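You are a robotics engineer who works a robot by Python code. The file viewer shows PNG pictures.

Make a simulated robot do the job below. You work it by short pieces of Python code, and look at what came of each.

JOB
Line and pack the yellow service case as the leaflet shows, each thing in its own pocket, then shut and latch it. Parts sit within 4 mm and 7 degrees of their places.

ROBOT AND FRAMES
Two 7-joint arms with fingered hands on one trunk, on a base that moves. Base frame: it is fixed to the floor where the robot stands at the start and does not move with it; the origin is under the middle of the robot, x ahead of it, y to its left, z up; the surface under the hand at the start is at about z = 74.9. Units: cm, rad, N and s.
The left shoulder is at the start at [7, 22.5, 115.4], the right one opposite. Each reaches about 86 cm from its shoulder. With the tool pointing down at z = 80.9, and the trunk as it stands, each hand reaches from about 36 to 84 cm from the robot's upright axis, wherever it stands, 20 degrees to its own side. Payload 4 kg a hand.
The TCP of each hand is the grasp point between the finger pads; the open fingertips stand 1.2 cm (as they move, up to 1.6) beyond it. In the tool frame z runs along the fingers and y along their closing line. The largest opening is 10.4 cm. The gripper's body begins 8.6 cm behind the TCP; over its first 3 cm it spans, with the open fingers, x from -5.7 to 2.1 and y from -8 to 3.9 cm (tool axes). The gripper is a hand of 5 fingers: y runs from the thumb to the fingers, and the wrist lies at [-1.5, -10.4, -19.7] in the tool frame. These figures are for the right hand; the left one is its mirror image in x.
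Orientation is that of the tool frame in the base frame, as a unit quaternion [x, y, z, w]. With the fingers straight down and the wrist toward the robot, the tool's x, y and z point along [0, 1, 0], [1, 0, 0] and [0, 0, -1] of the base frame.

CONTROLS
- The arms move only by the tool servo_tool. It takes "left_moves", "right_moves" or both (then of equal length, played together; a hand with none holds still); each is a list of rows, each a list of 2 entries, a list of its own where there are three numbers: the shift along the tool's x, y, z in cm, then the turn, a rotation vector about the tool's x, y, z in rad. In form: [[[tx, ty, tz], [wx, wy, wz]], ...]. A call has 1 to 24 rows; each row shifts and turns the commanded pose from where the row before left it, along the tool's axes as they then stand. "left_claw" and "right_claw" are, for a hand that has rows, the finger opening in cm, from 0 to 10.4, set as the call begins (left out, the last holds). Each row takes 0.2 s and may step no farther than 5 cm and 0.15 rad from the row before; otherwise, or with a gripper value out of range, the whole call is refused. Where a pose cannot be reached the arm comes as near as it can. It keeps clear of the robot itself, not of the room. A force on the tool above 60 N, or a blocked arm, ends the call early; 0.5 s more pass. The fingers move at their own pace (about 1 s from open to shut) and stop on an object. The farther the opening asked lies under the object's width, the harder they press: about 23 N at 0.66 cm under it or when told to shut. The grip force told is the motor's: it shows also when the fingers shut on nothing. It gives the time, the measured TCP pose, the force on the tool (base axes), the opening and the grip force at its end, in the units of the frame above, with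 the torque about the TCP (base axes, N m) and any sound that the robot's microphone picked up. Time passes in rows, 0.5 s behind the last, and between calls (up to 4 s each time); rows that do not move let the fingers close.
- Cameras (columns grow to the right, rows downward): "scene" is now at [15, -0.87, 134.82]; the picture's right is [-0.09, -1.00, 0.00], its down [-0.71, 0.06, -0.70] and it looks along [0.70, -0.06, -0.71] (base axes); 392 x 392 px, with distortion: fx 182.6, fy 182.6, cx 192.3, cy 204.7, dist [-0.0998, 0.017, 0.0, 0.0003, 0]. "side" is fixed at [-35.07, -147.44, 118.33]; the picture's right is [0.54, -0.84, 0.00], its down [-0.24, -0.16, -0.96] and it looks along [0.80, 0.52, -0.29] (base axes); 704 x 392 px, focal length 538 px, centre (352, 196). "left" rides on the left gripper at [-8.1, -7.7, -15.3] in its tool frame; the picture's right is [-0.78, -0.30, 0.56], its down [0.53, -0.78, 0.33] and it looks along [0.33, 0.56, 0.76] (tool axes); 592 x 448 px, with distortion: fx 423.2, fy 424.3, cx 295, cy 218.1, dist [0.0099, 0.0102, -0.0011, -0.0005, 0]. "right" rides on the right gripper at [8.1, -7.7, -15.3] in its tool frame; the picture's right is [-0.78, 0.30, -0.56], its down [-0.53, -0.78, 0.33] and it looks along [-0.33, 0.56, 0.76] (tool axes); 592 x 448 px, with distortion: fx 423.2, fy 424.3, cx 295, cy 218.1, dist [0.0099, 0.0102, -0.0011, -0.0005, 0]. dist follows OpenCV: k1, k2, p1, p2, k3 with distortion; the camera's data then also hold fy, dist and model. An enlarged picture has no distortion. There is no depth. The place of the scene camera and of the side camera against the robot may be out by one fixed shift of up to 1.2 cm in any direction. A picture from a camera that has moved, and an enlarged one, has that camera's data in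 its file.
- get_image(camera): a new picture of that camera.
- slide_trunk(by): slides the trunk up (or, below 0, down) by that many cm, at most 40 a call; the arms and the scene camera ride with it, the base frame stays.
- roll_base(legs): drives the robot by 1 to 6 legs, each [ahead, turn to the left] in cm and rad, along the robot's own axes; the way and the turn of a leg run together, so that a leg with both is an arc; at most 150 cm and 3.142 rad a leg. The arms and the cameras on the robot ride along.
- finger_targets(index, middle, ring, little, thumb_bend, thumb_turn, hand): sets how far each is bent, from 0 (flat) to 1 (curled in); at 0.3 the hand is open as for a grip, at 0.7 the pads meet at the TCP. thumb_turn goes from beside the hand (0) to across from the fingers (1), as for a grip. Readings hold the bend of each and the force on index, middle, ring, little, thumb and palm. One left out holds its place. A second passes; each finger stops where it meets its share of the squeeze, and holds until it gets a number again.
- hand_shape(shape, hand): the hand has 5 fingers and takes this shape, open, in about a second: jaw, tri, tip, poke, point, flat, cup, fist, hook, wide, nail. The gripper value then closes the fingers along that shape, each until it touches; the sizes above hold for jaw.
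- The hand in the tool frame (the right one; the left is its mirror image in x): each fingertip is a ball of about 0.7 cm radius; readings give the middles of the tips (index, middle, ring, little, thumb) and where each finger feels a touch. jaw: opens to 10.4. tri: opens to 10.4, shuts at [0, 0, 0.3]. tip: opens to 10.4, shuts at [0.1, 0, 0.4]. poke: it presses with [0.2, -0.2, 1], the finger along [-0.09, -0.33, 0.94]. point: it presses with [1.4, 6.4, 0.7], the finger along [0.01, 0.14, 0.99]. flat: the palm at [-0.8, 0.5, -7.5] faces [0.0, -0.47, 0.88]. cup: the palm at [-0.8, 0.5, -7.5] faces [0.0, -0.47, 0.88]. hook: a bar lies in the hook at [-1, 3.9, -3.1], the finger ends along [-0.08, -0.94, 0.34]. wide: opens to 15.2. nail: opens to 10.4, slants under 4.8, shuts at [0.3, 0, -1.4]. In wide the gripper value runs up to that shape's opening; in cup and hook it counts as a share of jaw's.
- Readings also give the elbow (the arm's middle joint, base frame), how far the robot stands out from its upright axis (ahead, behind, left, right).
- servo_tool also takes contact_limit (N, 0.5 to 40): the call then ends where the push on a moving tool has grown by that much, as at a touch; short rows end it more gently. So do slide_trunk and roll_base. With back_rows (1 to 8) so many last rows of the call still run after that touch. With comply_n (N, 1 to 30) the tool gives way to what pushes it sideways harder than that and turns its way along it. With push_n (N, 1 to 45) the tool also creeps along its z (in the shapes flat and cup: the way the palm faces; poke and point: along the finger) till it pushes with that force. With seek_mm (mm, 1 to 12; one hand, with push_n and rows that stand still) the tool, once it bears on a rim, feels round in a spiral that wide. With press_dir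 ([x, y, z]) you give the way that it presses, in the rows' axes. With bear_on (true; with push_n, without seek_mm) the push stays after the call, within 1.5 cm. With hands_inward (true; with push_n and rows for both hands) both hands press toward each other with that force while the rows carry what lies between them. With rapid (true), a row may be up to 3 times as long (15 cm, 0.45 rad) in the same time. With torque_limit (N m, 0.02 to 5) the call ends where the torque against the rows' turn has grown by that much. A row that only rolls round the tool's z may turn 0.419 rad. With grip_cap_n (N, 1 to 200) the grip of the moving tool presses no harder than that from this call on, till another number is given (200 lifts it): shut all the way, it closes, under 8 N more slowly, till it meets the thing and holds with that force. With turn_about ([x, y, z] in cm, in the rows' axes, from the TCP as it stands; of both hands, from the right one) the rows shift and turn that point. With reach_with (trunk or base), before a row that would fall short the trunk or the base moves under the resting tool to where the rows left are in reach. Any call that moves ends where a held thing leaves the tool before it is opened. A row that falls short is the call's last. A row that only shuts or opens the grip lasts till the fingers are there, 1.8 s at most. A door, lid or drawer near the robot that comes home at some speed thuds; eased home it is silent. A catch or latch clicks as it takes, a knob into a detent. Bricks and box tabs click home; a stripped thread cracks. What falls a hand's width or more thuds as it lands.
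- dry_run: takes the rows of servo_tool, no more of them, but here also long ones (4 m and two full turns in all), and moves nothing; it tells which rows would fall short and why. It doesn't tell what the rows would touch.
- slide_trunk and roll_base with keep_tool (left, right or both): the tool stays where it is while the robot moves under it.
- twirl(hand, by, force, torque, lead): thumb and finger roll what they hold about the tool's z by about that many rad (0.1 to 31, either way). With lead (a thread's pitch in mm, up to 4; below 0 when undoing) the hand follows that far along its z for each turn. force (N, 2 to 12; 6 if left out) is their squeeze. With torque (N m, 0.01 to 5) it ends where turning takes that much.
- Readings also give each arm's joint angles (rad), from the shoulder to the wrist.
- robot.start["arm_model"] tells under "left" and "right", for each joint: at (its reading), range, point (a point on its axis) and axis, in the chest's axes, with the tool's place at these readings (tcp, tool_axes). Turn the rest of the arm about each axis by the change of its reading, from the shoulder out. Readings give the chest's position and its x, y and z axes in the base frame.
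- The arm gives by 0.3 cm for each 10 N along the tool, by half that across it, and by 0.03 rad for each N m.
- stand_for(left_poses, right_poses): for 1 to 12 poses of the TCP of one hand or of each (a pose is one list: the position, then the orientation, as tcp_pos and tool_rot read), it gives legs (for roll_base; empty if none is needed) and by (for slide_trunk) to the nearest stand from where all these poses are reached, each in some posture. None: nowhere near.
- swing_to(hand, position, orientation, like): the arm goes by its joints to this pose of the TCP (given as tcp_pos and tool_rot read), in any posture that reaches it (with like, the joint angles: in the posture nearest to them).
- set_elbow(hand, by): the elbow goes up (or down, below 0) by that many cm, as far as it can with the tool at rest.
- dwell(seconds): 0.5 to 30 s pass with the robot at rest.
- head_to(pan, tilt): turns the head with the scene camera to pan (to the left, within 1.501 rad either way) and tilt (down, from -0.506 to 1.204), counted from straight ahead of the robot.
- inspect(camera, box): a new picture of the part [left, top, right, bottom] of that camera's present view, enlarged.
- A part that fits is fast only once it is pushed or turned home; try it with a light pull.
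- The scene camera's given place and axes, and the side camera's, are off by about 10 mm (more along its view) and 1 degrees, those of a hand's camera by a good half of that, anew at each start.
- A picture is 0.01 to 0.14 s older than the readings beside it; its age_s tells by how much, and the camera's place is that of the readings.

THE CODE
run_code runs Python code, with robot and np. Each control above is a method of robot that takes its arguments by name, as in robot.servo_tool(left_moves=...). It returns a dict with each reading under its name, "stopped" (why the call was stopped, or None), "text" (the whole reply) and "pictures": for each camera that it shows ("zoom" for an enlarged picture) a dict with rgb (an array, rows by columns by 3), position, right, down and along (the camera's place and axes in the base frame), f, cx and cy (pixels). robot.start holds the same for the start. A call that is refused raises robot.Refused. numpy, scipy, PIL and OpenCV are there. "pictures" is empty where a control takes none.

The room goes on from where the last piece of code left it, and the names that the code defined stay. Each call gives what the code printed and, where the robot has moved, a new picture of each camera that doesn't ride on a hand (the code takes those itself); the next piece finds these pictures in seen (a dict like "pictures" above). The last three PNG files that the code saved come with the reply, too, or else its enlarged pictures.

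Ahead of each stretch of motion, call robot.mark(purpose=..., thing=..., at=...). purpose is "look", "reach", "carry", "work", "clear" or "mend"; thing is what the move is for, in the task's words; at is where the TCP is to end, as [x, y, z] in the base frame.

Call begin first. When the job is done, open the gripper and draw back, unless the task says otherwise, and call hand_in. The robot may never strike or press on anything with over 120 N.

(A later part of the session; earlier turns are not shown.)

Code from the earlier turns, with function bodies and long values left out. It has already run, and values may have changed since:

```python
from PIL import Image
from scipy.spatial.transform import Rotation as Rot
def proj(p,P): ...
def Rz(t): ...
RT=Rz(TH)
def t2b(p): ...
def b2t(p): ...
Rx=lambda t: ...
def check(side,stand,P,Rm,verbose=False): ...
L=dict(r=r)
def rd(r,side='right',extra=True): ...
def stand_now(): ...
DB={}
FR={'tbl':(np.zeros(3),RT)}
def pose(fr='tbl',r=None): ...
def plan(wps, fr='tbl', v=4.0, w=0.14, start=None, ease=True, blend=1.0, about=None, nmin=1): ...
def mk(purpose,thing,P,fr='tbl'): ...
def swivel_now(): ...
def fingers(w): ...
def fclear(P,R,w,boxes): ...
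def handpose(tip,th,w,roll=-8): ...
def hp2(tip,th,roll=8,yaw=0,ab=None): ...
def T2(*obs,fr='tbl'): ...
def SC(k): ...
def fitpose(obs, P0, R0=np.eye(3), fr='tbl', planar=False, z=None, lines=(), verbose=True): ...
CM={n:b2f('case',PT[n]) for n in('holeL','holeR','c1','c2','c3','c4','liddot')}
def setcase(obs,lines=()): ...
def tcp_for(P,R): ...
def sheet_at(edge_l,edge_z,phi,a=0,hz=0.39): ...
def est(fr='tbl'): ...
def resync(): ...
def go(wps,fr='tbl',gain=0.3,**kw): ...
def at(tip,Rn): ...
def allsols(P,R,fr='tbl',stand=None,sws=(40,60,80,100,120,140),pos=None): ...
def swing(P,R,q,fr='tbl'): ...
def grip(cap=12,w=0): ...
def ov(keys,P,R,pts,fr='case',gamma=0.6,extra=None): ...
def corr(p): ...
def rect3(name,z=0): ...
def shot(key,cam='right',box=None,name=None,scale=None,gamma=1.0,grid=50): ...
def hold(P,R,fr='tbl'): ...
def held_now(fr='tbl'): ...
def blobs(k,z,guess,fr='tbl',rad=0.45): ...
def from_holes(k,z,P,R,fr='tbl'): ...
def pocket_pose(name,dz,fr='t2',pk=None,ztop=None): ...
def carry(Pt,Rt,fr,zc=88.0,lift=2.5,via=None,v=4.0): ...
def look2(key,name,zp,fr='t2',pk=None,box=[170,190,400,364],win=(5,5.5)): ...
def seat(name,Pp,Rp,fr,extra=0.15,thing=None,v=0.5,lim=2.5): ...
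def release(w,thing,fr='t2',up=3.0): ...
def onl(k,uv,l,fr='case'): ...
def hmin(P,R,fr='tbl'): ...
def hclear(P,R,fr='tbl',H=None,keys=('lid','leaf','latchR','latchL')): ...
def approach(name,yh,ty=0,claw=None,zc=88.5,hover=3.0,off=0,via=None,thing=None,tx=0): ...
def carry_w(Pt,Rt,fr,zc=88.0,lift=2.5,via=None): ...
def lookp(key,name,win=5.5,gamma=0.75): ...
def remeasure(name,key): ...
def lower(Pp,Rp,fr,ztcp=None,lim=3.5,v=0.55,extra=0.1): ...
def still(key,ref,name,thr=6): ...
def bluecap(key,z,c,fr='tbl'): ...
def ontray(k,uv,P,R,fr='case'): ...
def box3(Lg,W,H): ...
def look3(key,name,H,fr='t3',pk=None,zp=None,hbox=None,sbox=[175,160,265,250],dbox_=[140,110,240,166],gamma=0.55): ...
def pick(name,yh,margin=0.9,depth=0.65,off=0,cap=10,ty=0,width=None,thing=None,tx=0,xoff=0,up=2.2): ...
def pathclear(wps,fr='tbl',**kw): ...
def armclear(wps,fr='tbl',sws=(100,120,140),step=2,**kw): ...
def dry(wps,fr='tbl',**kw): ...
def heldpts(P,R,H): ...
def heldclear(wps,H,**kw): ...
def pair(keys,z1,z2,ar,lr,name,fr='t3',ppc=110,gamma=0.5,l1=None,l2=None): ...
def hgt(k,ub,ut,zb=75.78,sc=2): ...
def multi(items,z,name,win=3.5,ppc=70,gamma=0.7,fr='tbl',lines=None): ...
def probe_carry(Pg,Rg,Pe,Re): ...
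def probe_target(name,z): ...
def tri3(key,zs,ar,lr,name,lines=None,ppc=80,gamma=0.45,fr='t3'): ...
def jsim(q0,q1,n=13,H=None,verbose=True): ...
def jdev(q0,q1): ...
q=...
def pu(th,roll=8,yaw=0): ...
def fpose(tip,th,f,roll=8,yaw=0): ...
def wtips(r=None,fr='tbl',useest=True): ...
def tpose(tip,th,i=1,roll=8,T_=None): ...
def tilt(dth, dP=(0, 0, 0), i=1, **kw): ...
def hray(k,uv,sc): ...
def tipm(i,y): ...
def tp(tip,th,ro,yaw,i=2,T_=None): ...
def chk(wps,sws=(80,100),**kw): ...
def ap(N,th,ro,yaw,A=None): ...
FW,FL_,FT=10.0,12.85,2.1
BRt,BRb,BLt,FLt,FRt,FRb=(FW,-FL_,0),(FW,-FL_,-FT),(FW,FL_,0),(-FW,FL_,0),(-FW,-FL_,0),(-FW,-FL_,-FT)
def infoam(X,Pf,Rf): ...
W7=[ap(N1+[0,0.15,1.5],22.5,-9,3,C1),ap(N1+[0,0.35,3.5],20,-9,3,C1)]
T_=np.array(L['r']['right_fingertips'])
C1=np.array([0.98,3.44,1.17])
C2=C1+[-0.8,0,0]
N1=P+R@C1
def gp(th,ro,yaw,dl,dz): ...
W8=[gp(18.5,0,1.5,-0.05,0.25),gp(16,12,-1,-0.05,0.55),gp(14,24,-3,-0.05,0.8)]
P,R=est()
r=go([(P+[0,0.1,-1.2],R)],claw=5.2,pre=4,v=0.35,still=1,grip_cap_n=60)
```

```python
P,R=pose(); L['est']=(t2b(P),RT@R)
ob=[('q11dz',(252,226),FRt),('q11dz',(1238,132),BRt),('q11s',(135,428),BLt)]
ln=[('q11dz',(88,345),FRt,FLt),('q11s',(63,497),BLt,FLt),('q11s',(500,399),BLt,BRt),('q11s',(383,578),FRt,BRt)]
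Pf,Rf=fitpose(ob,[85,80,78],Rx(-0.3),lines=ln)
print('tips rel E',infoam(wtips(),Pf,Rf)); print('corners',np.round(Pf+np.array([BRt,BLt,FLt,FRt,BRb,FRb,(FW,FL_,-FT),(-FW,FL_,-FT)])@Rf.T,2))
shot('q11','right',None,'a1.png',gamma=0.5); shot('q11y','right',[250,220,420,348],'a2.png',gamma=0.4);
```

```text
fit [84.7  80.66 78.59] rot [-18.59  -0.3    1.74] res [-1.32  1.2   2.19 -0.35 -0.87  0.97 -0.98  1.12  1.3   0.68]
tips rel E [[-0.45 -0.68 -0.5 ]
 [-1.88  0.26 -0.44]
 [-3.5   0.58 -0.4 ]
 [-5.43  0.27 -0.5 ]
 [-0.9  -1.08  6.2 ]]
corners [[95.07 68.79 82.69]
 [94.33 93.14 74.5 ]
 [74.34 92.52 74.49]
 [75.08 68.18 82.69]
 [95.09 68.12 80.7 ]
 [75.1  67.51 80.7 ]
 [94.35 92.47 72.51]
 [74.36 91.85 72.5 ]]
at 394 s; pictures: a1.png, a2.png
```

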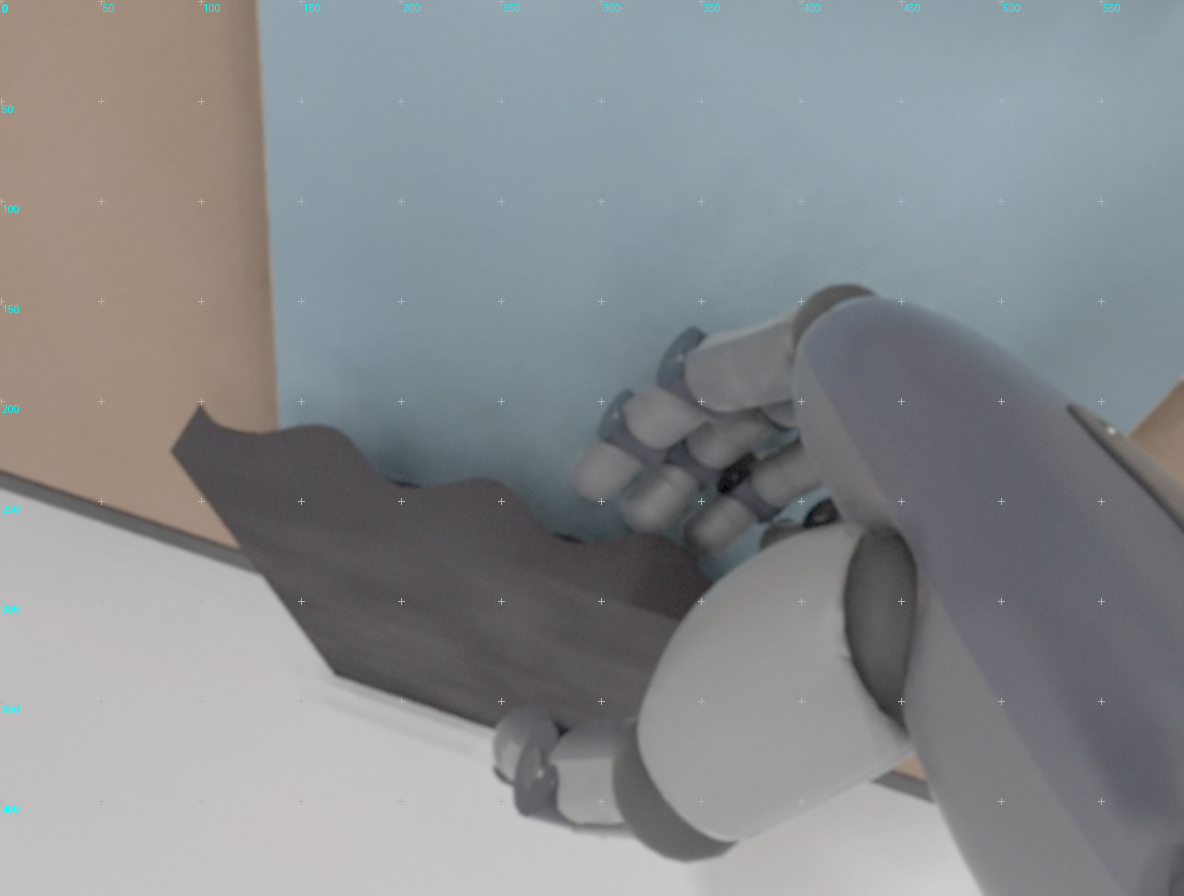

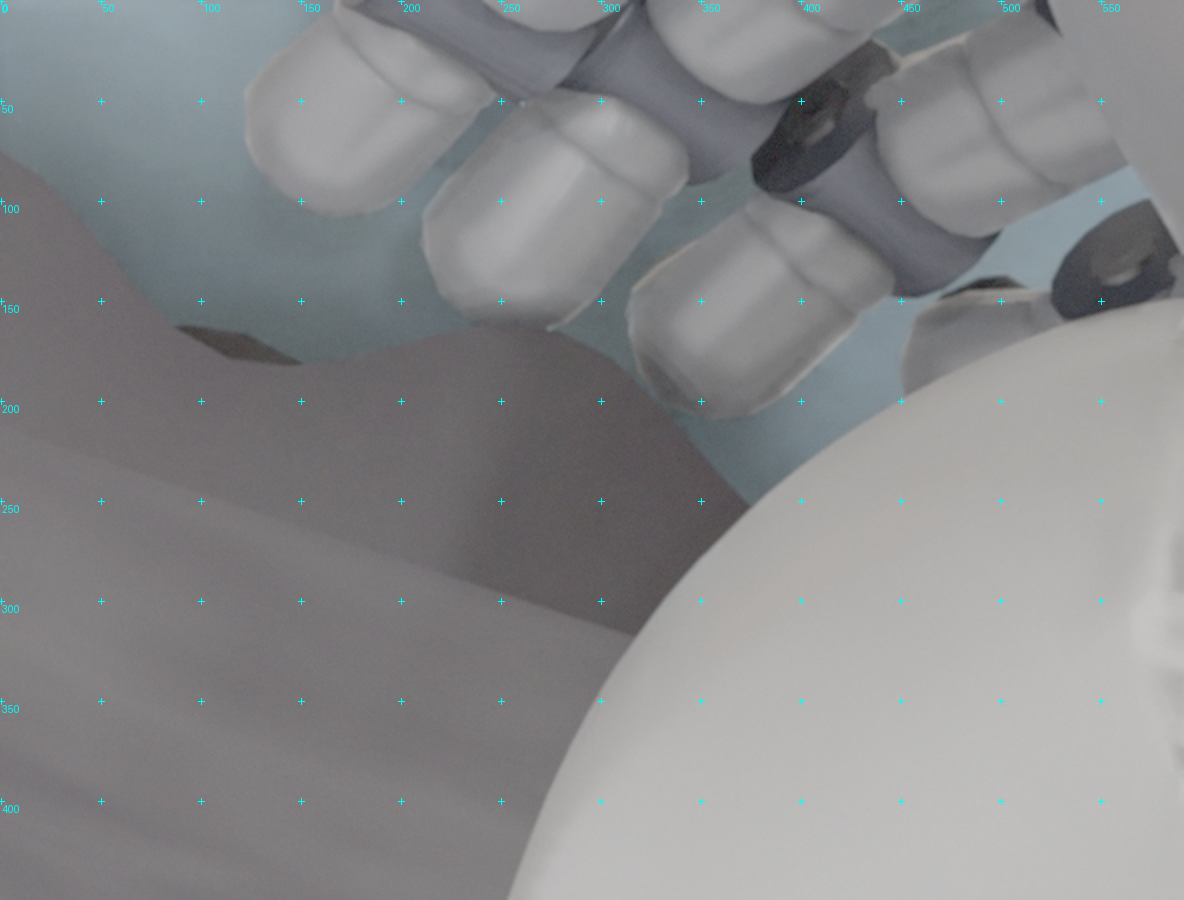

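```python
ims=[]
for k in ['d8','d9','d10','d12','d13','d14']:
    p=DB[k]; R=RT.T@Rot.from_quat(p['rot']).as_matrix(); rd_=p.get('rd',{})
    print(k,rd_.get('time_s'),np.round(b2t(p['tcp']),1),'theta %.0f'%np.degrees(np.arcsin(-R[2,2])),'zdir',np.round(R[:,2],2),rd_.get('right_gripper_width'),rd_.get('right_finger_force'),rd_.get('right_finger forces'),rd_.get('right_fingertips'),rd_.get('right_touch'))
    im=Image.fromarray((255*(p['rgb']/255.)**0.65).astype(np.uint8)).resize((704,392)); ims.append(im)
W=Image.new('RGB',(1408,392*3))
for i,im in enumerate(ims): W.paste(im,(704*(i%2),392*(i//2)))
W.save('a1.png')
```

```text
d8 47.2 [82.8 55.5 90.6] theta 18 zdir [ 0.14  0.94 -0.31] 8.05 0.1 [0.1, 0.1, 0.0, 0.0, 0.0, 0.0] [[0.59, 3.63, 0.37], [-1.1, 3.34, 0.4], [-2.66, 3.58, 0.0], [-4.32, 5.72, -1.9], [0.02, -5.93, 0.18]] None
d9 48.2 [82.9 56.7 90.2] theta 18 zdir [ 0.14  0.94 -0.31] 8.05 0.1 [0.1, 0.0, 0.0, 0.0, 0.1, 0.0] [[0.59, 3.63, 0.37], [-1.1, 3.34, 0.4], [-2.66, 3.58, 0.0], [-4.32, 5.72, -1.9], [0.02, -5.93, 0.18]] None
d10 51.9 [82.8 56.7 90.2] theta 18 zdir [ 0.14  0.94 -0.31] 0.0 15.9 [12.7, 1.8, 2.4, 0.1, 16.9, 0.0] [[1.02, 0.2, 0.39], [-0.99, 0.18, 0.32], [-2.76, -0.04, 0.08], [-4.38, 0.07, -1.19], [0.17, -1.66, 0.39]] [[0.98, -0.24, 0.39], [-0.98, -0.35, 0.3], [-2.71, -0.47, 0.03], None, [0.14, -1.06, 0.31]]
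d12 55.6 [84.7 23.4 94.9] theta 20 zdir [ 0.22  0.92 -0.34] 0.0 16.6 [12.4, 2.4, 1.3, 0.0, 16.0, 0.1] [[0.33, 0.49, 0.41], [-1.12, 0.31, 0.31], [-2.76, -0.04, 0.08], [-4.2, 0.09, -1.19], [-0.03, -1.4, 0.31]] [[0.4, -0.07, 0.44], [-0.94, -0.29, 0.34], [-2.68, -0.51, 0.11], None, [-0.13, -0.9, 0.32]]
d13 56.8 [84.9 24.1 94.3] theta 23 zdir [ 0.24  0.89 -0.4 ] 0.0 16.1 [12.5, 2.3, 1.3, 0.0, 15.9, 0.0] [[0.33, 0.49, 0.41], [-1.12, 0.31, 0.31], [-2.76, -0.04, 0.08], [-4.2, 0.09, -1.19], [-0.03, -1.4, 0.31]] [[0.39, 0.03, 0.31], [-1.04, -0.29, 0.35], [-2.7, -0.51, 0.14], None, [-0.13, -0.87, 0.33]]
d14 60.2 [84.9 25.3 87. ] theta 27 zdir [ 0.23  0.86 -0.46] 0.0 16.1 [12.6, 2.5, 1.6, 0.0, 16.6, 0.1] [[0.33, 0.49, 0.41], [-1.12, 0.31, 0.31], [-2.76, -0.04, 0.08], [-4.2, 0.09, -1.19], [-0.03, -1.4, 0.31]] [[0.42, 0.0, 0.38], [-0.96, -0.13, 0.31], [-2.7, -0.59, 0.08], None, [-0.14, -0.99, 0.3]]
at 394 s; pictures: a1.png
```

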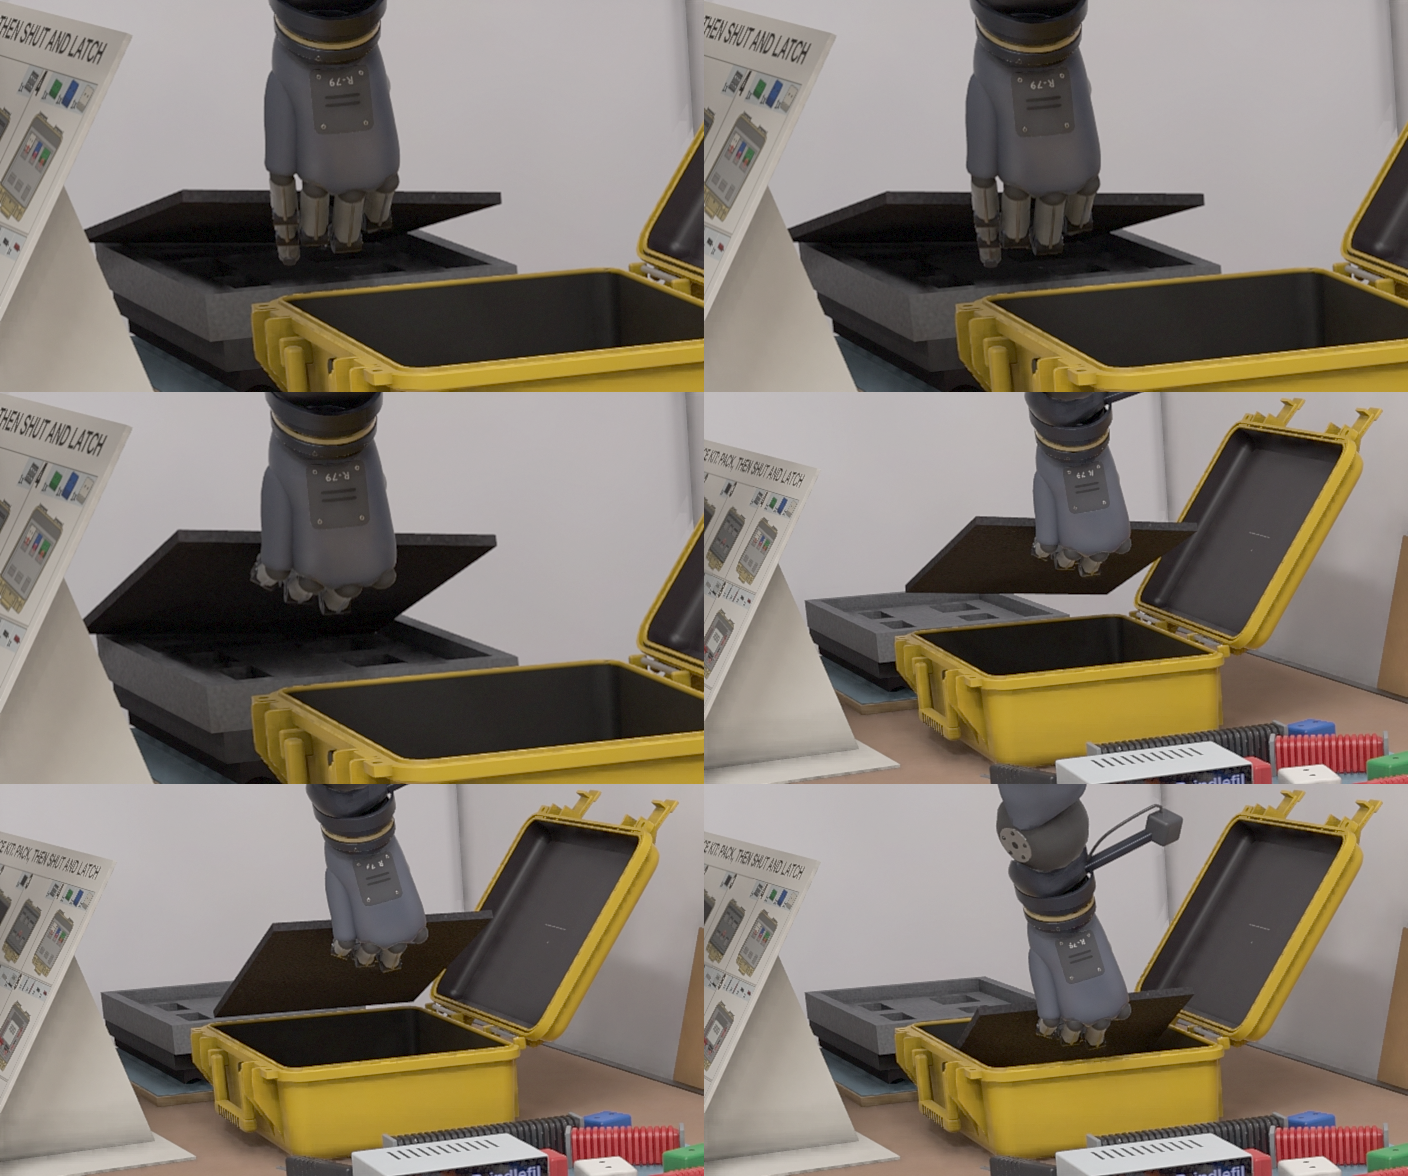

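```python
T_=np.array(L['r']['right_fingertips'])
def ff(a,dep,h): return Pf+Rf@[a,dep-FL_,h-FT]
W9=[tp(ff(-0.1,0.6,-0.75),17,19,-0.5,0,T_),tp(ff(0.55,1.75,-1.35),20,10,1.5,0,T_)]
chk(W9,v=0.5,w=0.06,about=T_[0],blend=0.7)
rows,ps=plan(W9,start=est(),v=0.5,w=0.06,about=T_[0],blend=0.7)
for P_,R_ in ps: print(np.round(infoam(P_+T_@R_.T,Pf,Rf)[:,1:],1).tolist())
if dry(W9,v=0.5,w=0.06,about=T_[0],blend=0.7):
    mk('reach','lid foam',W9[-1][0])
    r=go(W9,v=0.5,w=0.06,about=T_[0],blend=0.7,contact_limit=3)
    print(r['right_fingertips'],wtips(useest=False),r['right_bend'],swivel_now())
shot('q12','right',None,'a1.png',gamma=0.5); shot('q12dz','side',[125,118,195,157],'a3.png',gamma=0.55); shot('q12s','scene',[115,155,205,215],'a2.png',gamma=0.6);
```

```text
[81.58 68.13 80.14] d 53.6 rim 7.9 {80: (3.4, 0.77, 0.68), 100: (5.3, 0.63, 0.94)}
[81.61 68.24 80.04] d 54.0 rim 8.0 {80: (3.4, 0.76, 0.63), 100: (5.5, 0.62, 0.88)}
[81.67 68.48 79.83] d 54.6 rim 8.2 {80: (3.6, 0.75, 0.53), 100: (5.9, 0.6, 0.75)}
[81.73 68.71 79.63] d 55.3 rim 8.5 {80: (3.5, 0.75, 0.42), 100: (6.3, 0.59, 0.62)}
[81.82 68.87 79.43] d 56.0 rim 8.7 {80: (3.4, 0.74, 0.31), 100: (6.6, 0.58, 0.48)}
[81.95 68.97 79.22] d 56.7 rim 8.8 {80: (3.2, 0.74, 0.19), 100: (6.6, 0.57, 0.32)}
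[82.08 69.05 79.01] d 57.4 rim 9.0 {80: (3.1, 0.73, 0.05), 100: (6.4, 0.56, 0.15)}
[82.23 69.13 78.81] d 58.3 rim 9.2 {80: (2.9, 0.74, -0.08), 100: (6.1, 0.57, -0.02)}
[82.31 69.17 78.71] d 58.7 rim 9.3 {80: (2.8, 0.74, -0.15), 100: (6.0, 0.58, -0.1)}
[[-0.7, -0.5], [0.3, -0.4], [0.6, -0.4], [0.3, -0.5], [-1.1, 6.2]]
[[-0.5, -0.5], [0.4, -0.5], [0.7, -0.5], [0.4, -0.6], [-0.8, 6.2]]
[[-0.1, -0.6], [0.8, -0.6], [1.0, -0.6], [0.6, -0.7], [-0.3, 6.1]]
[[0.3, -0.7], [1.1, -0.7], [1.3, -0.7], [0.8, -0.8], [0.3, 6.0]]
[[0.7, -0.8], [1.4, -0.8], [1.5, -0.8], [0.9, -0.9], [0.7, 5.9]]
[[1.0, -1.0], [1.7, -1.0], [1.7, -1.0], [1.0, -1.1], [1.1, 5.7]]
[[1.3, -1.1], [1.9, -1.2], [1.8, -1.2], [1.0, -1.3], [1.5, 5.6]]
[[1.6, -1.3], [2.1, -1.3], [1.9, -1.3], [1.1, -1.4], [1.8, 5.4]]
[[1.8, -1.4], [2.2, -1.4], [2.0, -1.4], [1.1, -1.5], [2.0, 5.3]]
8 every row is in reach

t 396.8 stop None | tcp [103.61  37.76  82.12] tbl [85.18 70.03 82.12] F [0.0, -0.5, 0.1] T [-0.05, -0.02, -0.03] w 5.23 gf 0.0
   q [1.255, 0.778, -1.728, 0.948, -1.525, 0.552, -0.124] elb [ 72.4   28.53 111.65] chest [24.57, 10.73, 119.55] ff [0.0, 0.0, 0.1, 0.0, 0.0, 0.0] clear {'leaf': (6.6, 14.7), 'table': (20.0, 2.5), 'case': (13.1, 8.7), 'stack': (12.0, -4.9)}
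   rows 8 tbl [85.18 70.03 82.12] err [0.25 0.07 0.03] rot err [-0.07 -0.12  0.25]
[[0.6, 3.35, 0.35], [-1.1, 3.25, 0.42], [-2.69, 3.43, 0.01], [-4.23, 3.53, -1.18], [-0.04, -3.34, 0.34]] [[85.87 69.13 78.89]
 [84.2  69.45 78.86]
 [82.57 69.22 78.73]
 [80.87 68.29 78.94]
 [85.15 71.5  85.14]] [0.5, 0.5, 0.5, 0.5, 0.5, 1.0] (104.19828490592113, 58.777150880446676)
at 397 s; pictures: scene, side, a1.png, a3.png, a2.png
```

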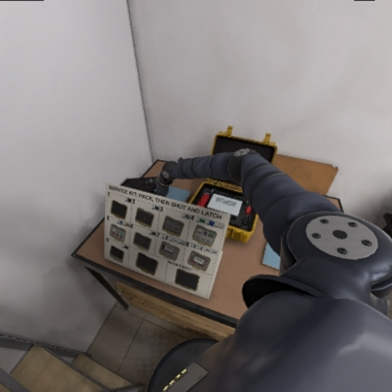

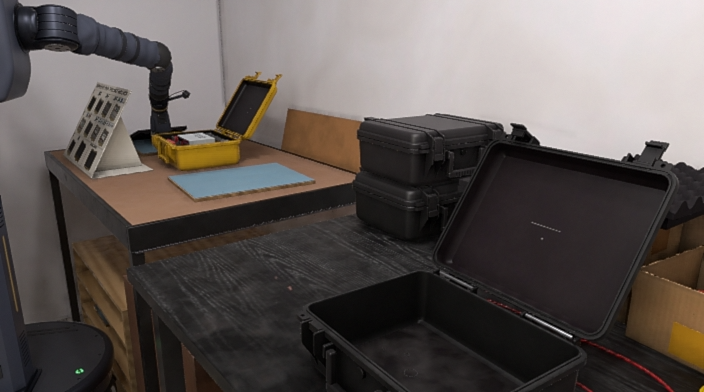

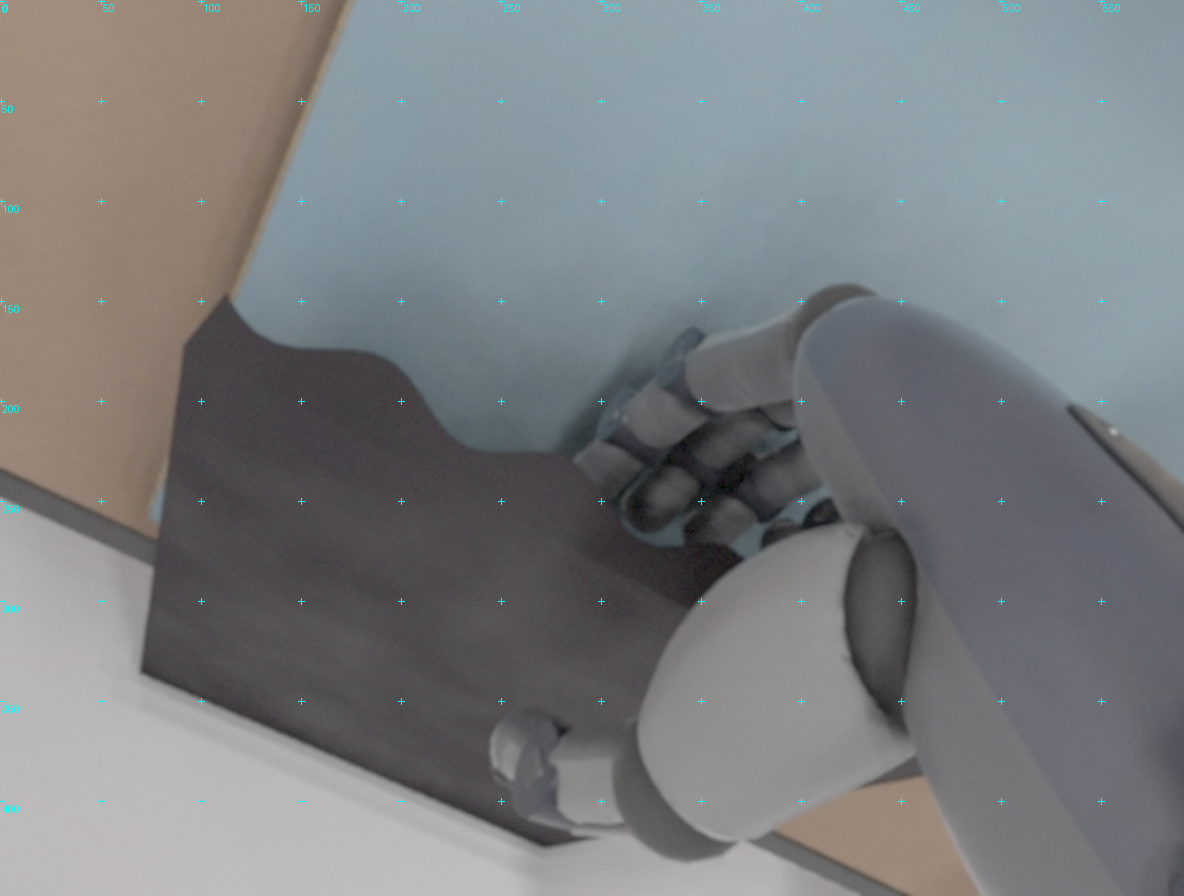

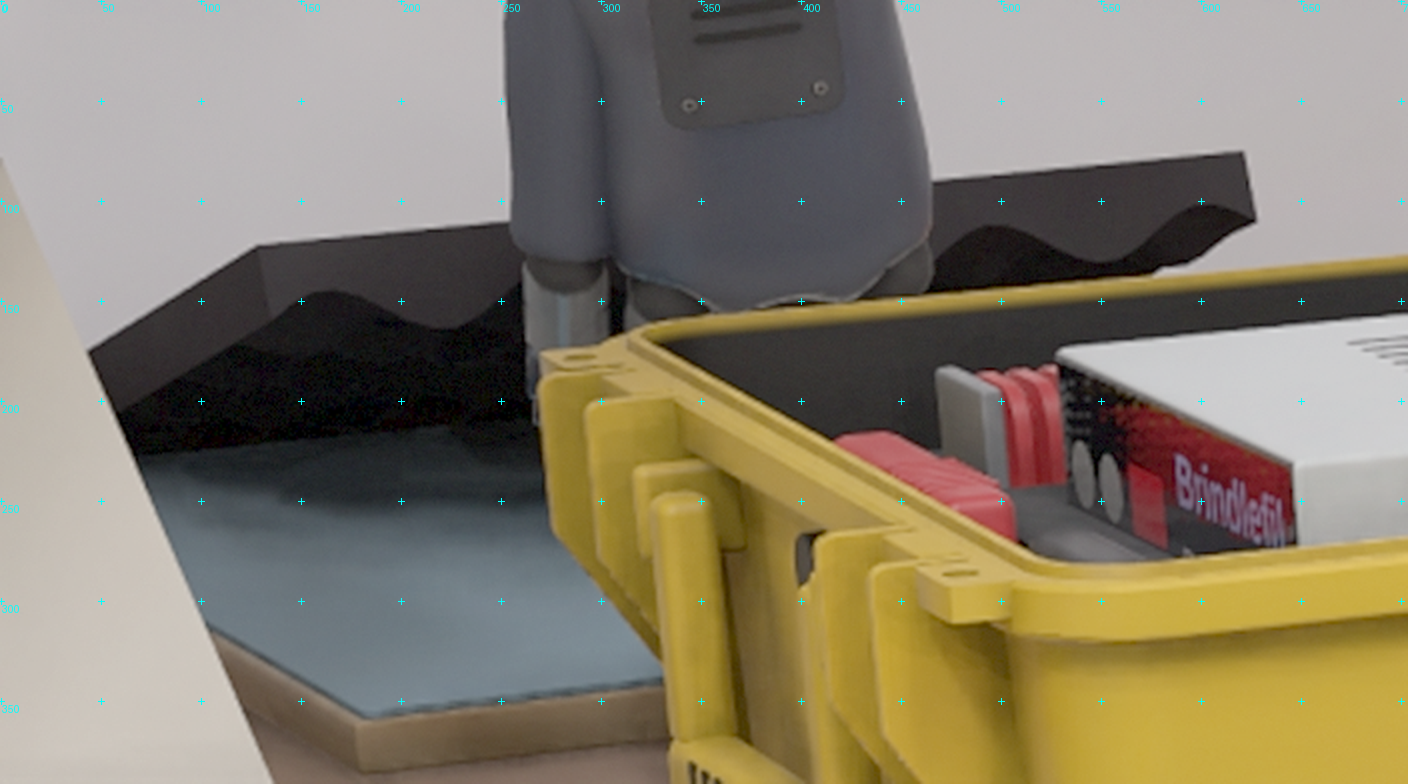

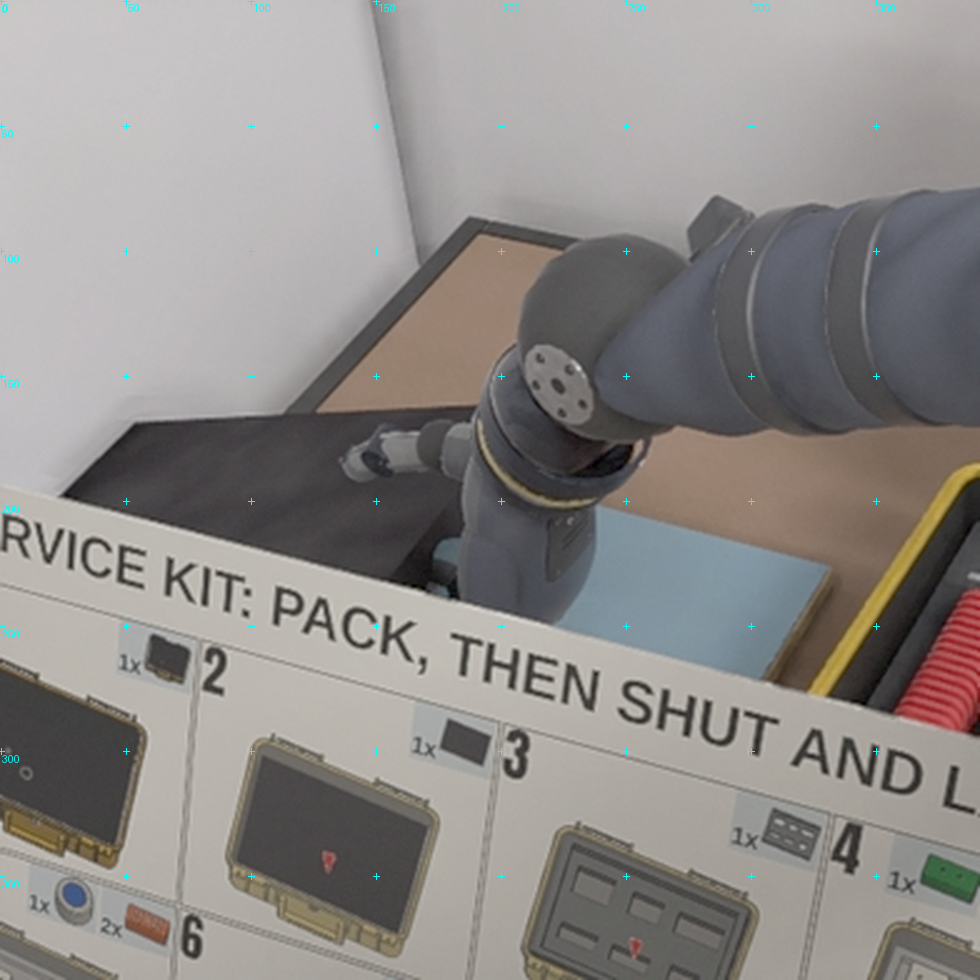

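```python
ob=[('q12dz',(259,246),FRt),('q12dz',(1243,152),BRt),('q12s',(135,423),BLt)]
ln=[('q12dz',(88,352),FRt,FLt),('q12s',(62,496),BLt,FLt),('q12s',(474,406),BLt,BRt),('q12s',(392,582),FRt,BRt)]
Pf,Rf=fitpose(ob,[85,80,78],Rx(-0.3),lines=ln); print('tips rel E',infoam(wtips(),Pf,Rf))
oh=[('q12',(185,347),BRt),('q12',(141,672),BLt),('q12',(545,847),FLt)]
Pf2,Rf2=fitpose(ob+oh,[85,80,78],Rx(-0.3),lines=ln+[('q12',(690,606),BRt,FRt),('q12',(870,785),FLt,FRt)]); print('tips rel E',infoam(wtips(),Pf2,Rf2))
q=corr(DB['q12']); print((proj(q,t2b(wtips()))+.5)*2)
```

```text
fit [84.67 80.48 78.51] rot [-17.26  -0.24   1.85] res [-1.66  1.24  2.65 -0.55 -1.02  1.63 -0.89  0.62  1.02  0.67]
tips rel E [[ 0.64  1.83 -0.95]
 [-1.02  2.21 -0.87]
 [-2.65  2.08 -1.04]
 [-4.38  1.18 -1.1 ]
 [ 0.02  2.26  5.73]]
fit [84.77 80.82 78.45] rot [-17.23  -0.11   1.02] res [-7.46  1.68 -0.79  0.82 -0.92  0.48 -7.11 -5.3  -0.17 -0.63  3.67 -0.26 -1.76 -0.69  0.8   3.26  0.78  1.72]
tips rel E [[ 0.71  1.5  -0.98]
 [-0.96  1.85 -0.9 ]
 [-2.59  1.7  -1.08]
 [-4.31  0.78 -1.15]
 [ 0.05  1.92  5.7 ]]
Traceback (most recent call last):
  File "code251", line 6, in <module>
    q=corr(DB['q12']); print((proj(q,t2b(wtips()))+.5)*2)
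                                     ~~~^^^^^^^^^
  File "code12", line 5, in t2b
    def t2b(p): return RT@np.array(p,float)
                       ~~^~~~~~~~~~~~~~~~~~
ValueError: matmul: Input operand 1 has a mismatch in its core dimension 0, with gufunc signature (n?,k),(k,m?)->(n?,m?) (size 5 is different from 3)
at 397 s; pictures: none, as the robot has not moved
```

```python
mk('reach','lid foam',est()[0])
r=grip(16)
shot('q13','right',None,'a1.png',gamma=0.5); shot('q13dz','side',[125,118,195,157],'a3.png',gamma=0.55); shot('q13s','scene',[115,155,205,215],'a2.png',gamma=0.6);
print(CM)
```

```text
t 398.7 stop None | tcp [103.61  37.76  82.11] tbl [85.18 70.03 82.11] F [-0.1, -0.6, 0.0] T [-0.08, -0.11, 0.04] w 1.5 gf 16.0
   q [1.255, 0.778, -1.728, 0.948, -1.527, 0.55, -0.124] elb [ 72.4   28.53 111.65] chest [24.58, 10.74, 119.55] ff [3.2, 2.4, 2.0, 1.6, 9.3, 0.1] clear {'leaf': (6.6, 14.7), 'table': (20.0, 2.6), 'case': (13.1, 8.8), 'stack': (12.0, -4.8)}
   right_touch [[0.53, 0.77, 0.36], [-1.03, 0.61, 0.4], [-2.82, 0.65, 0.06], [-4.23, 0.64, -1.19], [0.01, -1.42, 0.31]]
   tips [[0.64, 1.29, 0.39], [-1.11, 1.17, 0.39], [-2.84, 1.08, 0.05], [-4.23, 1.1, -1.19], [0.05, -1.86, 0.32]]
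{'holeL': array([-11.55,  11.82,  83.31]), 'holeR': array([-11.55, -11.82,  83.26]), 'c1': array([-5.52,  9.79, 75.3 ]), 'c2': array([ 0.3 , 10.03, 75.28]), 'c3': array([ 2.02,  7.04, 75.22]), 'c4': array([-0.33,  3.52, 75.3 ]), 'liddot': array([19.63,  0.07, 90.79]), 'lugA': array([11.68, 11.81, 83.4 ]), 'lugB': array([11.92,  4.37, 83.4 ]), 'lugC': array([11.81, -4.17, 83.4 ]), 'lugD': array([ 11.93, -11.61,  83.4 ])}
at 399 s; pictures: scene, side, a1.png, a3.png, a2.png
```

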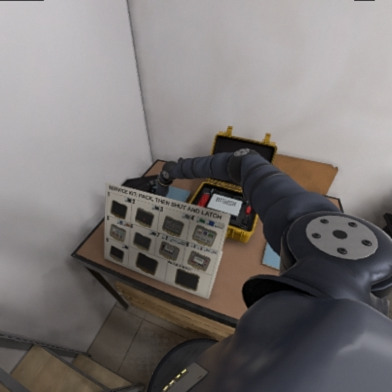

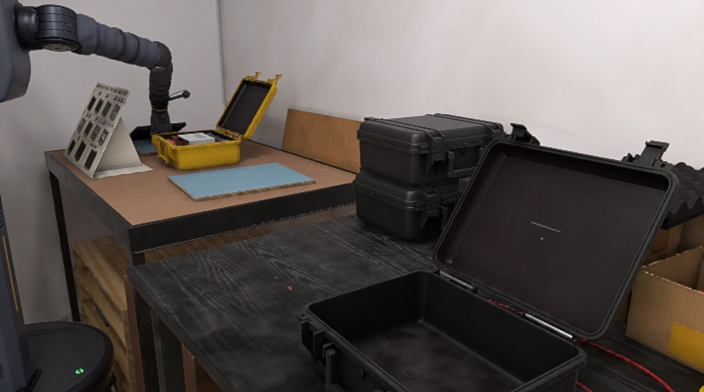

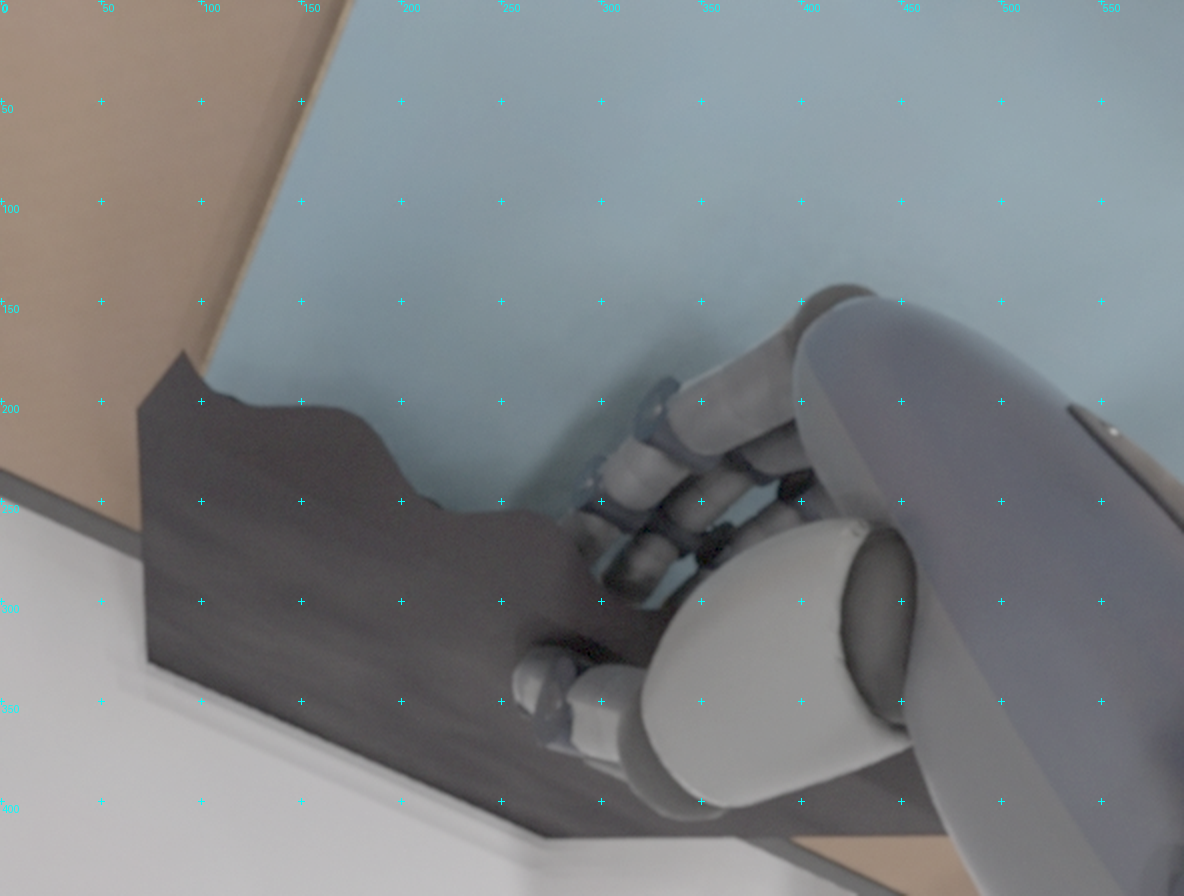

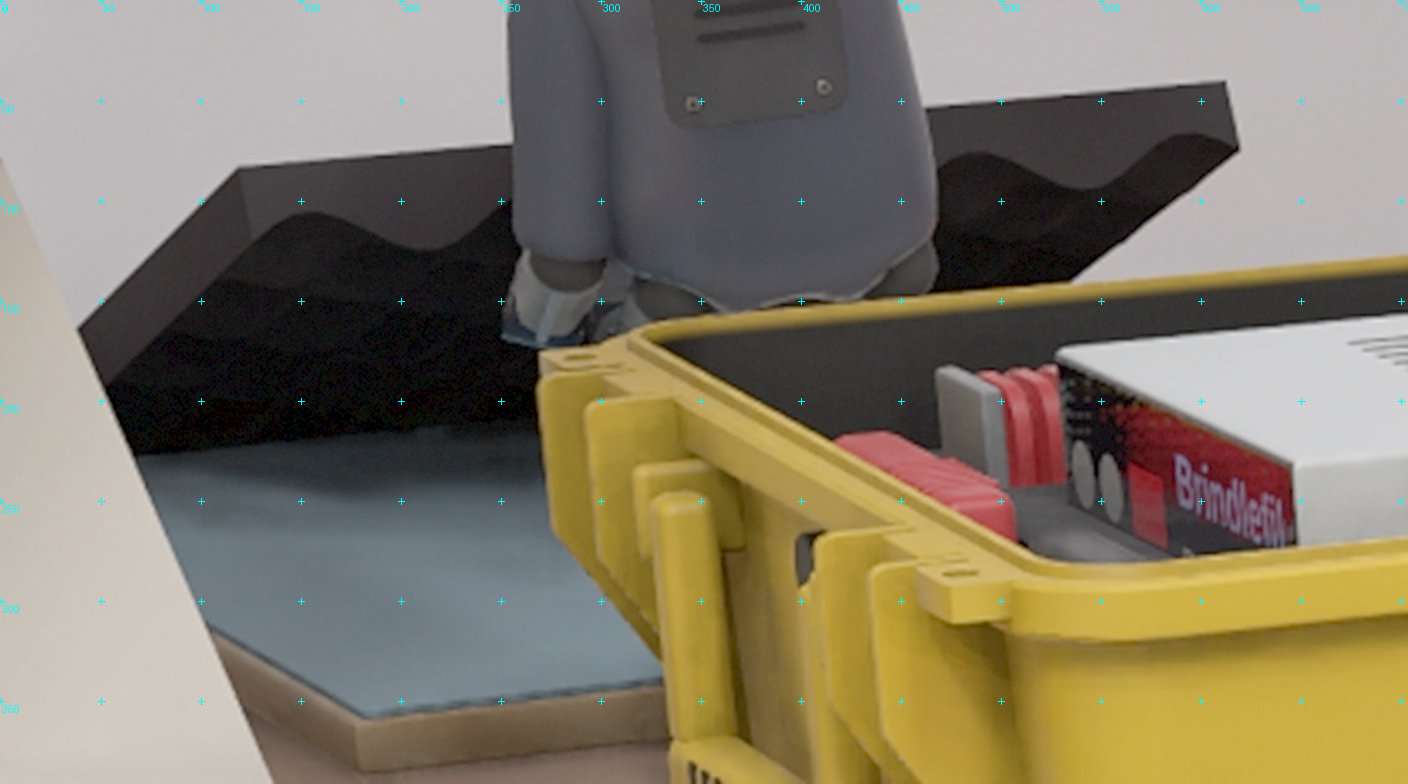

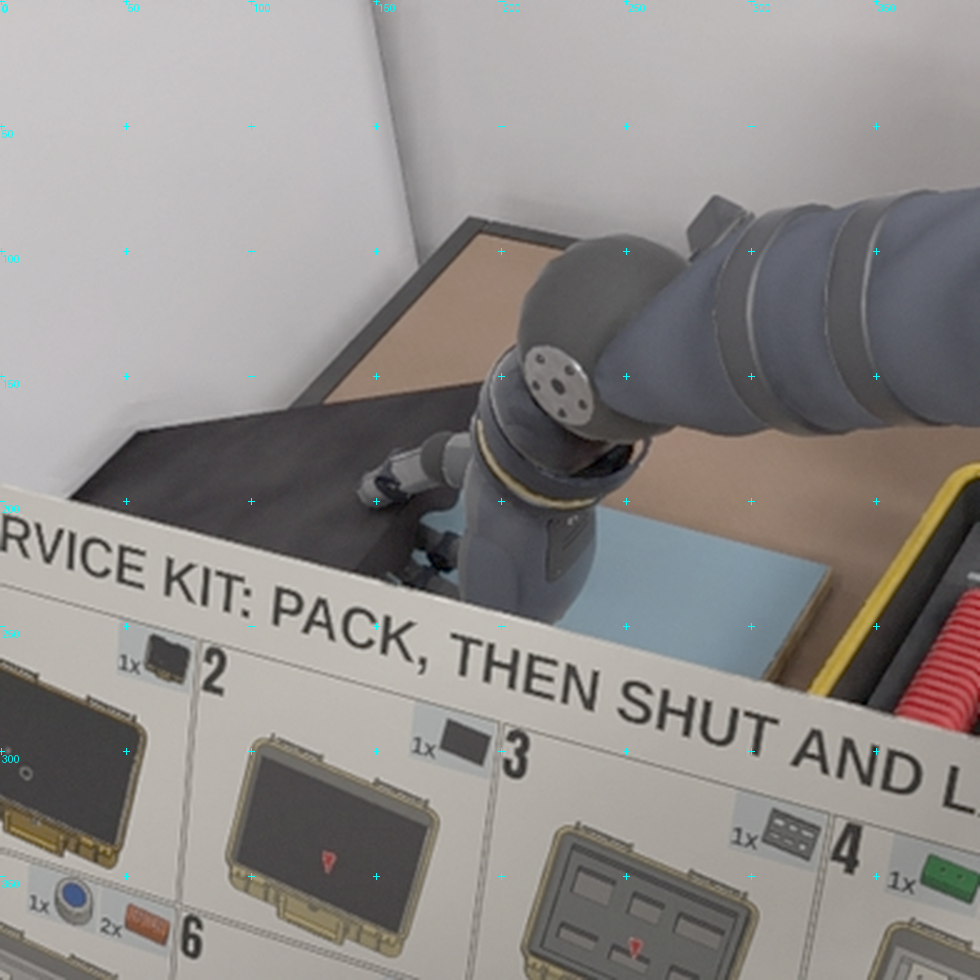

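```python
ob=[('q13dz',(239,169),FRt),('q13dz',(1225,82),BRt),('q13s',(137,433),BLt),('q13',(137,408),BRt),('q13',(148,662),BLt),('q13',(545,839),FLt)]
ln=[('q13dz',(78,327),FRt,FLt),('q13s',(70,498),BLt,FLt),('q13s',(480,382),BLt,BRt),('q13',(945,836),FLt,FRt)]
Pf,Rf=fitpose(ob,[85,80,78],Rx(-0.3),lines=ln); print('tips rel E',infoam(wtips(),Pf,Rf)); hold(Pf,Rf)
print(b2t(FR['case'][0]),np.degrees(Rot.from_matrix(RT.T@FR['case'][1]).as_rotvec()))
FB=box3(2*FL_,2*FW,FT)
P,R=est()
W10=[(P+[0,-3,3],pu(19,10,1)),([85.2,57,93],pu(13,10,0)),([85.0,40,95],pu(12,10,-2)),([84.3,21.5,94.5],pu(12,10,-4))]
kw=dict(v=[1.3,2.5,3.5,3.0],w=0.05,blend=1.2)
rows,ps=plan(W10,start=est(),**kw)
for P_,R_ in ps:
    X=P_+(L['held'][0]+FB@L['held'][1].T)@R_.T; d,res=check('right',stand_now(),P_,R_)
    print(np.round(P_,1),'d %.0f'%d,'far',np.round(X[4],1),np.round(X[7],1),{s:(c,np.round(q[4:],1).tolist()) for s,c,q,mg in res if s in (80,100) and q[5]>0})
print(dry(W10,**kw))
```

```text
fit [84.81 81.22 78.87] rot [-21.75   0.25   0.78] res [-7.54  0.67 -0.57  1.74 -0.35 -0.35 -7.11 -3.93 -0.69 -1.59  3.21 -0.96 -2.93 -0.54  0.89  2.87]
tips rel E [[ 0.75  1.54 -0.34]
 [-0.98  1.82 -0.23]
 [-2.74  1.76 -0.16]
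 [-4.32  0.76 -0.23]
 [ 0.12  1.47  2.8 ]]
[85.32 33.92  0.  ] [ 0.    0.   -3.78]
[85.  70.  82.1] d 59 far [94.6 92.5 72.1] [74.6 92.2 72.2] {80: (2.9, [-1.9, 0.7, -0.1]), 100: (6.1, [-1.6, 0.6, -0.1])}
[85.  69.5 82.5] d 58 far [94.7 92.1 72.6] [74.7 91.8 72.7] {80: (3.4, [-1.9, 0.8, -0.1]), 100: (6.5, [-1.6, 0.6, -0.1])}
[85.  68.6 83.4] d 57 far [94.7 91.2 73.6] [74.7 91.  73.8] {80: (4.3, [-1.9, 0.8, -0.1]), 100: (7.5, [-1.7, 0.6, -0.0])}
[85.  67.7 84.4] d 56 far [94.8 90.3 74.7] [74.8 90.2 74.8] {80: (5.2, [-1.9, 0.8, -0.1]), 100: (8.4, [-1.7, 0.6, 0.0])}
[85.  66.4 85.5] d 55 far [94.9 89.1 76. ] [74.9 89.  76.2] {80: (6.5, [-1.9, 0.8, -0.0]), 100: (9.5, [-1.7, 0.6, 0.1])}
[85.1 64.8 86.8] d 53 far [95.  87.6 77.7] [75.  87.6 77.9] {80: (7.6, [-2.0, 0.8, 0.0]), 100: (10.7, [-1.8, 0.6, 0.1])}
[85.1 62.9 88.3] d 51 far [95.1 85.8 79.7] [75.1 85.9 79.8] {80: (8.5, [-2.0, 0.8, 0.0]), 100: (11.5, [-1.8, 0.6, 0.1])}
[85.1 61.  89.8] d 50 far [95.2 84.1 81.6] [75.2 84.2 81.8] {80: (9.3, [-2.0, 0.8, 0.0]), 100: (12.1, [-1.8, 0.6, 0.2])}
[85.2 59.1 91.3] d 48 far [95.3 82.2 83.6] [75.3 82.5 83.8] {80: (10.0, [-2.0, 0.8, 0.0]), 100: (12.6, [-1.8, 0.6, 0.2])}
[85.2 56.7 92.5] d 46 far [95.4 80.  85.1] [75.4 80.3 85.3] {80: (10.7, [-2.0, 0.8, 0.0]), 100: (13.0, [-1.8, 0.6, 0.2])}
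[85.2 53.9 93.3] d 45 far [95.5 77.2 86.1] [75.5 77.6 86.3] {80: (11.2, [-1.9, 0.8, 0.0]), 100: (13.2, [-1.8, 0.6, 0.2])}
[85.1 50.6 93.8] d 43 far [95.7 73.8 86.7] [75.7 74.4 86.9] {80: (11.7, [-1.9, 0.8, -0.0]), 100: (13.2, [-1.8, 0.6, 0.1])}
[85.1 47.2 94.1] d 41 far [95.8 70.4 87.2] [75.8 71.1 87.3] {80: (12.3, [-1.9, 0.8, -0.1]), 100: (13.3, [-1.8, 0.6, 0.1])}
[85.  43.9 94.5] d 40 far [95.9 67.  87.6] [75.9 67.8 87.8] {80: (13.1, [-1.9, 0.9, -0.1]), 100: (13.7, [-1.7, 0.6, -0.0])}
[85.  40.6 94.8] d 39 far [96.  63.7 88. ] [76.  64.6 88.1] {80: (14.0, [-1.8, 0.9, -0.2]), 100: (14.2, [-1.7, 0.6, -0.1])}
[84.9 37.5 94.9] d 38 far [96.  60.5 88.1] [76.1 61.6 88.3] {80: (15.1, [-1.8, 0.9, -0.3]), 100: (15.1, [-1.6, 0.6, -0.2])}
[84.8 34.6 94.9] d 38 far [96.1 57.5 88. ] [76.1 58.7 88.2] {80: (16.3, [-1.7, 0.9, -0.3]), 100: (16.3, [-1.6, 0.6, -0.3])}
[84.7 31.7 94.8] d 37 far [96.1 54.6 88. ] [76.1 55.8 88.2] {80: (17.8, [-1.7, 0.9, -0.4]), 100: (17.8, [-1.5, 0.6, -0.4])}
[84.6 28.8 94.7] d 37 far [96.1 51.6 87.9] [76.1 53.  88.1] {80: (19.6, [-1.6, 0.9, -0.5]), 100: (19.6, [-1.4, 0.6, -0.5])}
[84.5 25.9 94.6] d 38 far [96.1 48.6 87.8] [76.2 50.1 88. ] {80: (21.6, [-1.6, 0.9, -0.6]), 100: (21.6, [-1.3, 0.6, -0.7])}
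[84.4 23.  94.5] d 38 far [96.1 45.6 87.7] [76.2 47.3 87.9] {80: (23.3, [-1.5, 1.0, -0.7]), 100: (23.3, [-1.3, 0.7, -0.8])}
[84.3 21.5 94.5] d 38 far [96.1 44.2 87.7] [76.2 45.8 87.9] {80: (23.3, [-1.5, 1.0, -0.8]), 100: (23.3, [-1.2, 0.7, -0.8])}
21 every row is in reach

True
at 399 s; pictures: scene, side
```

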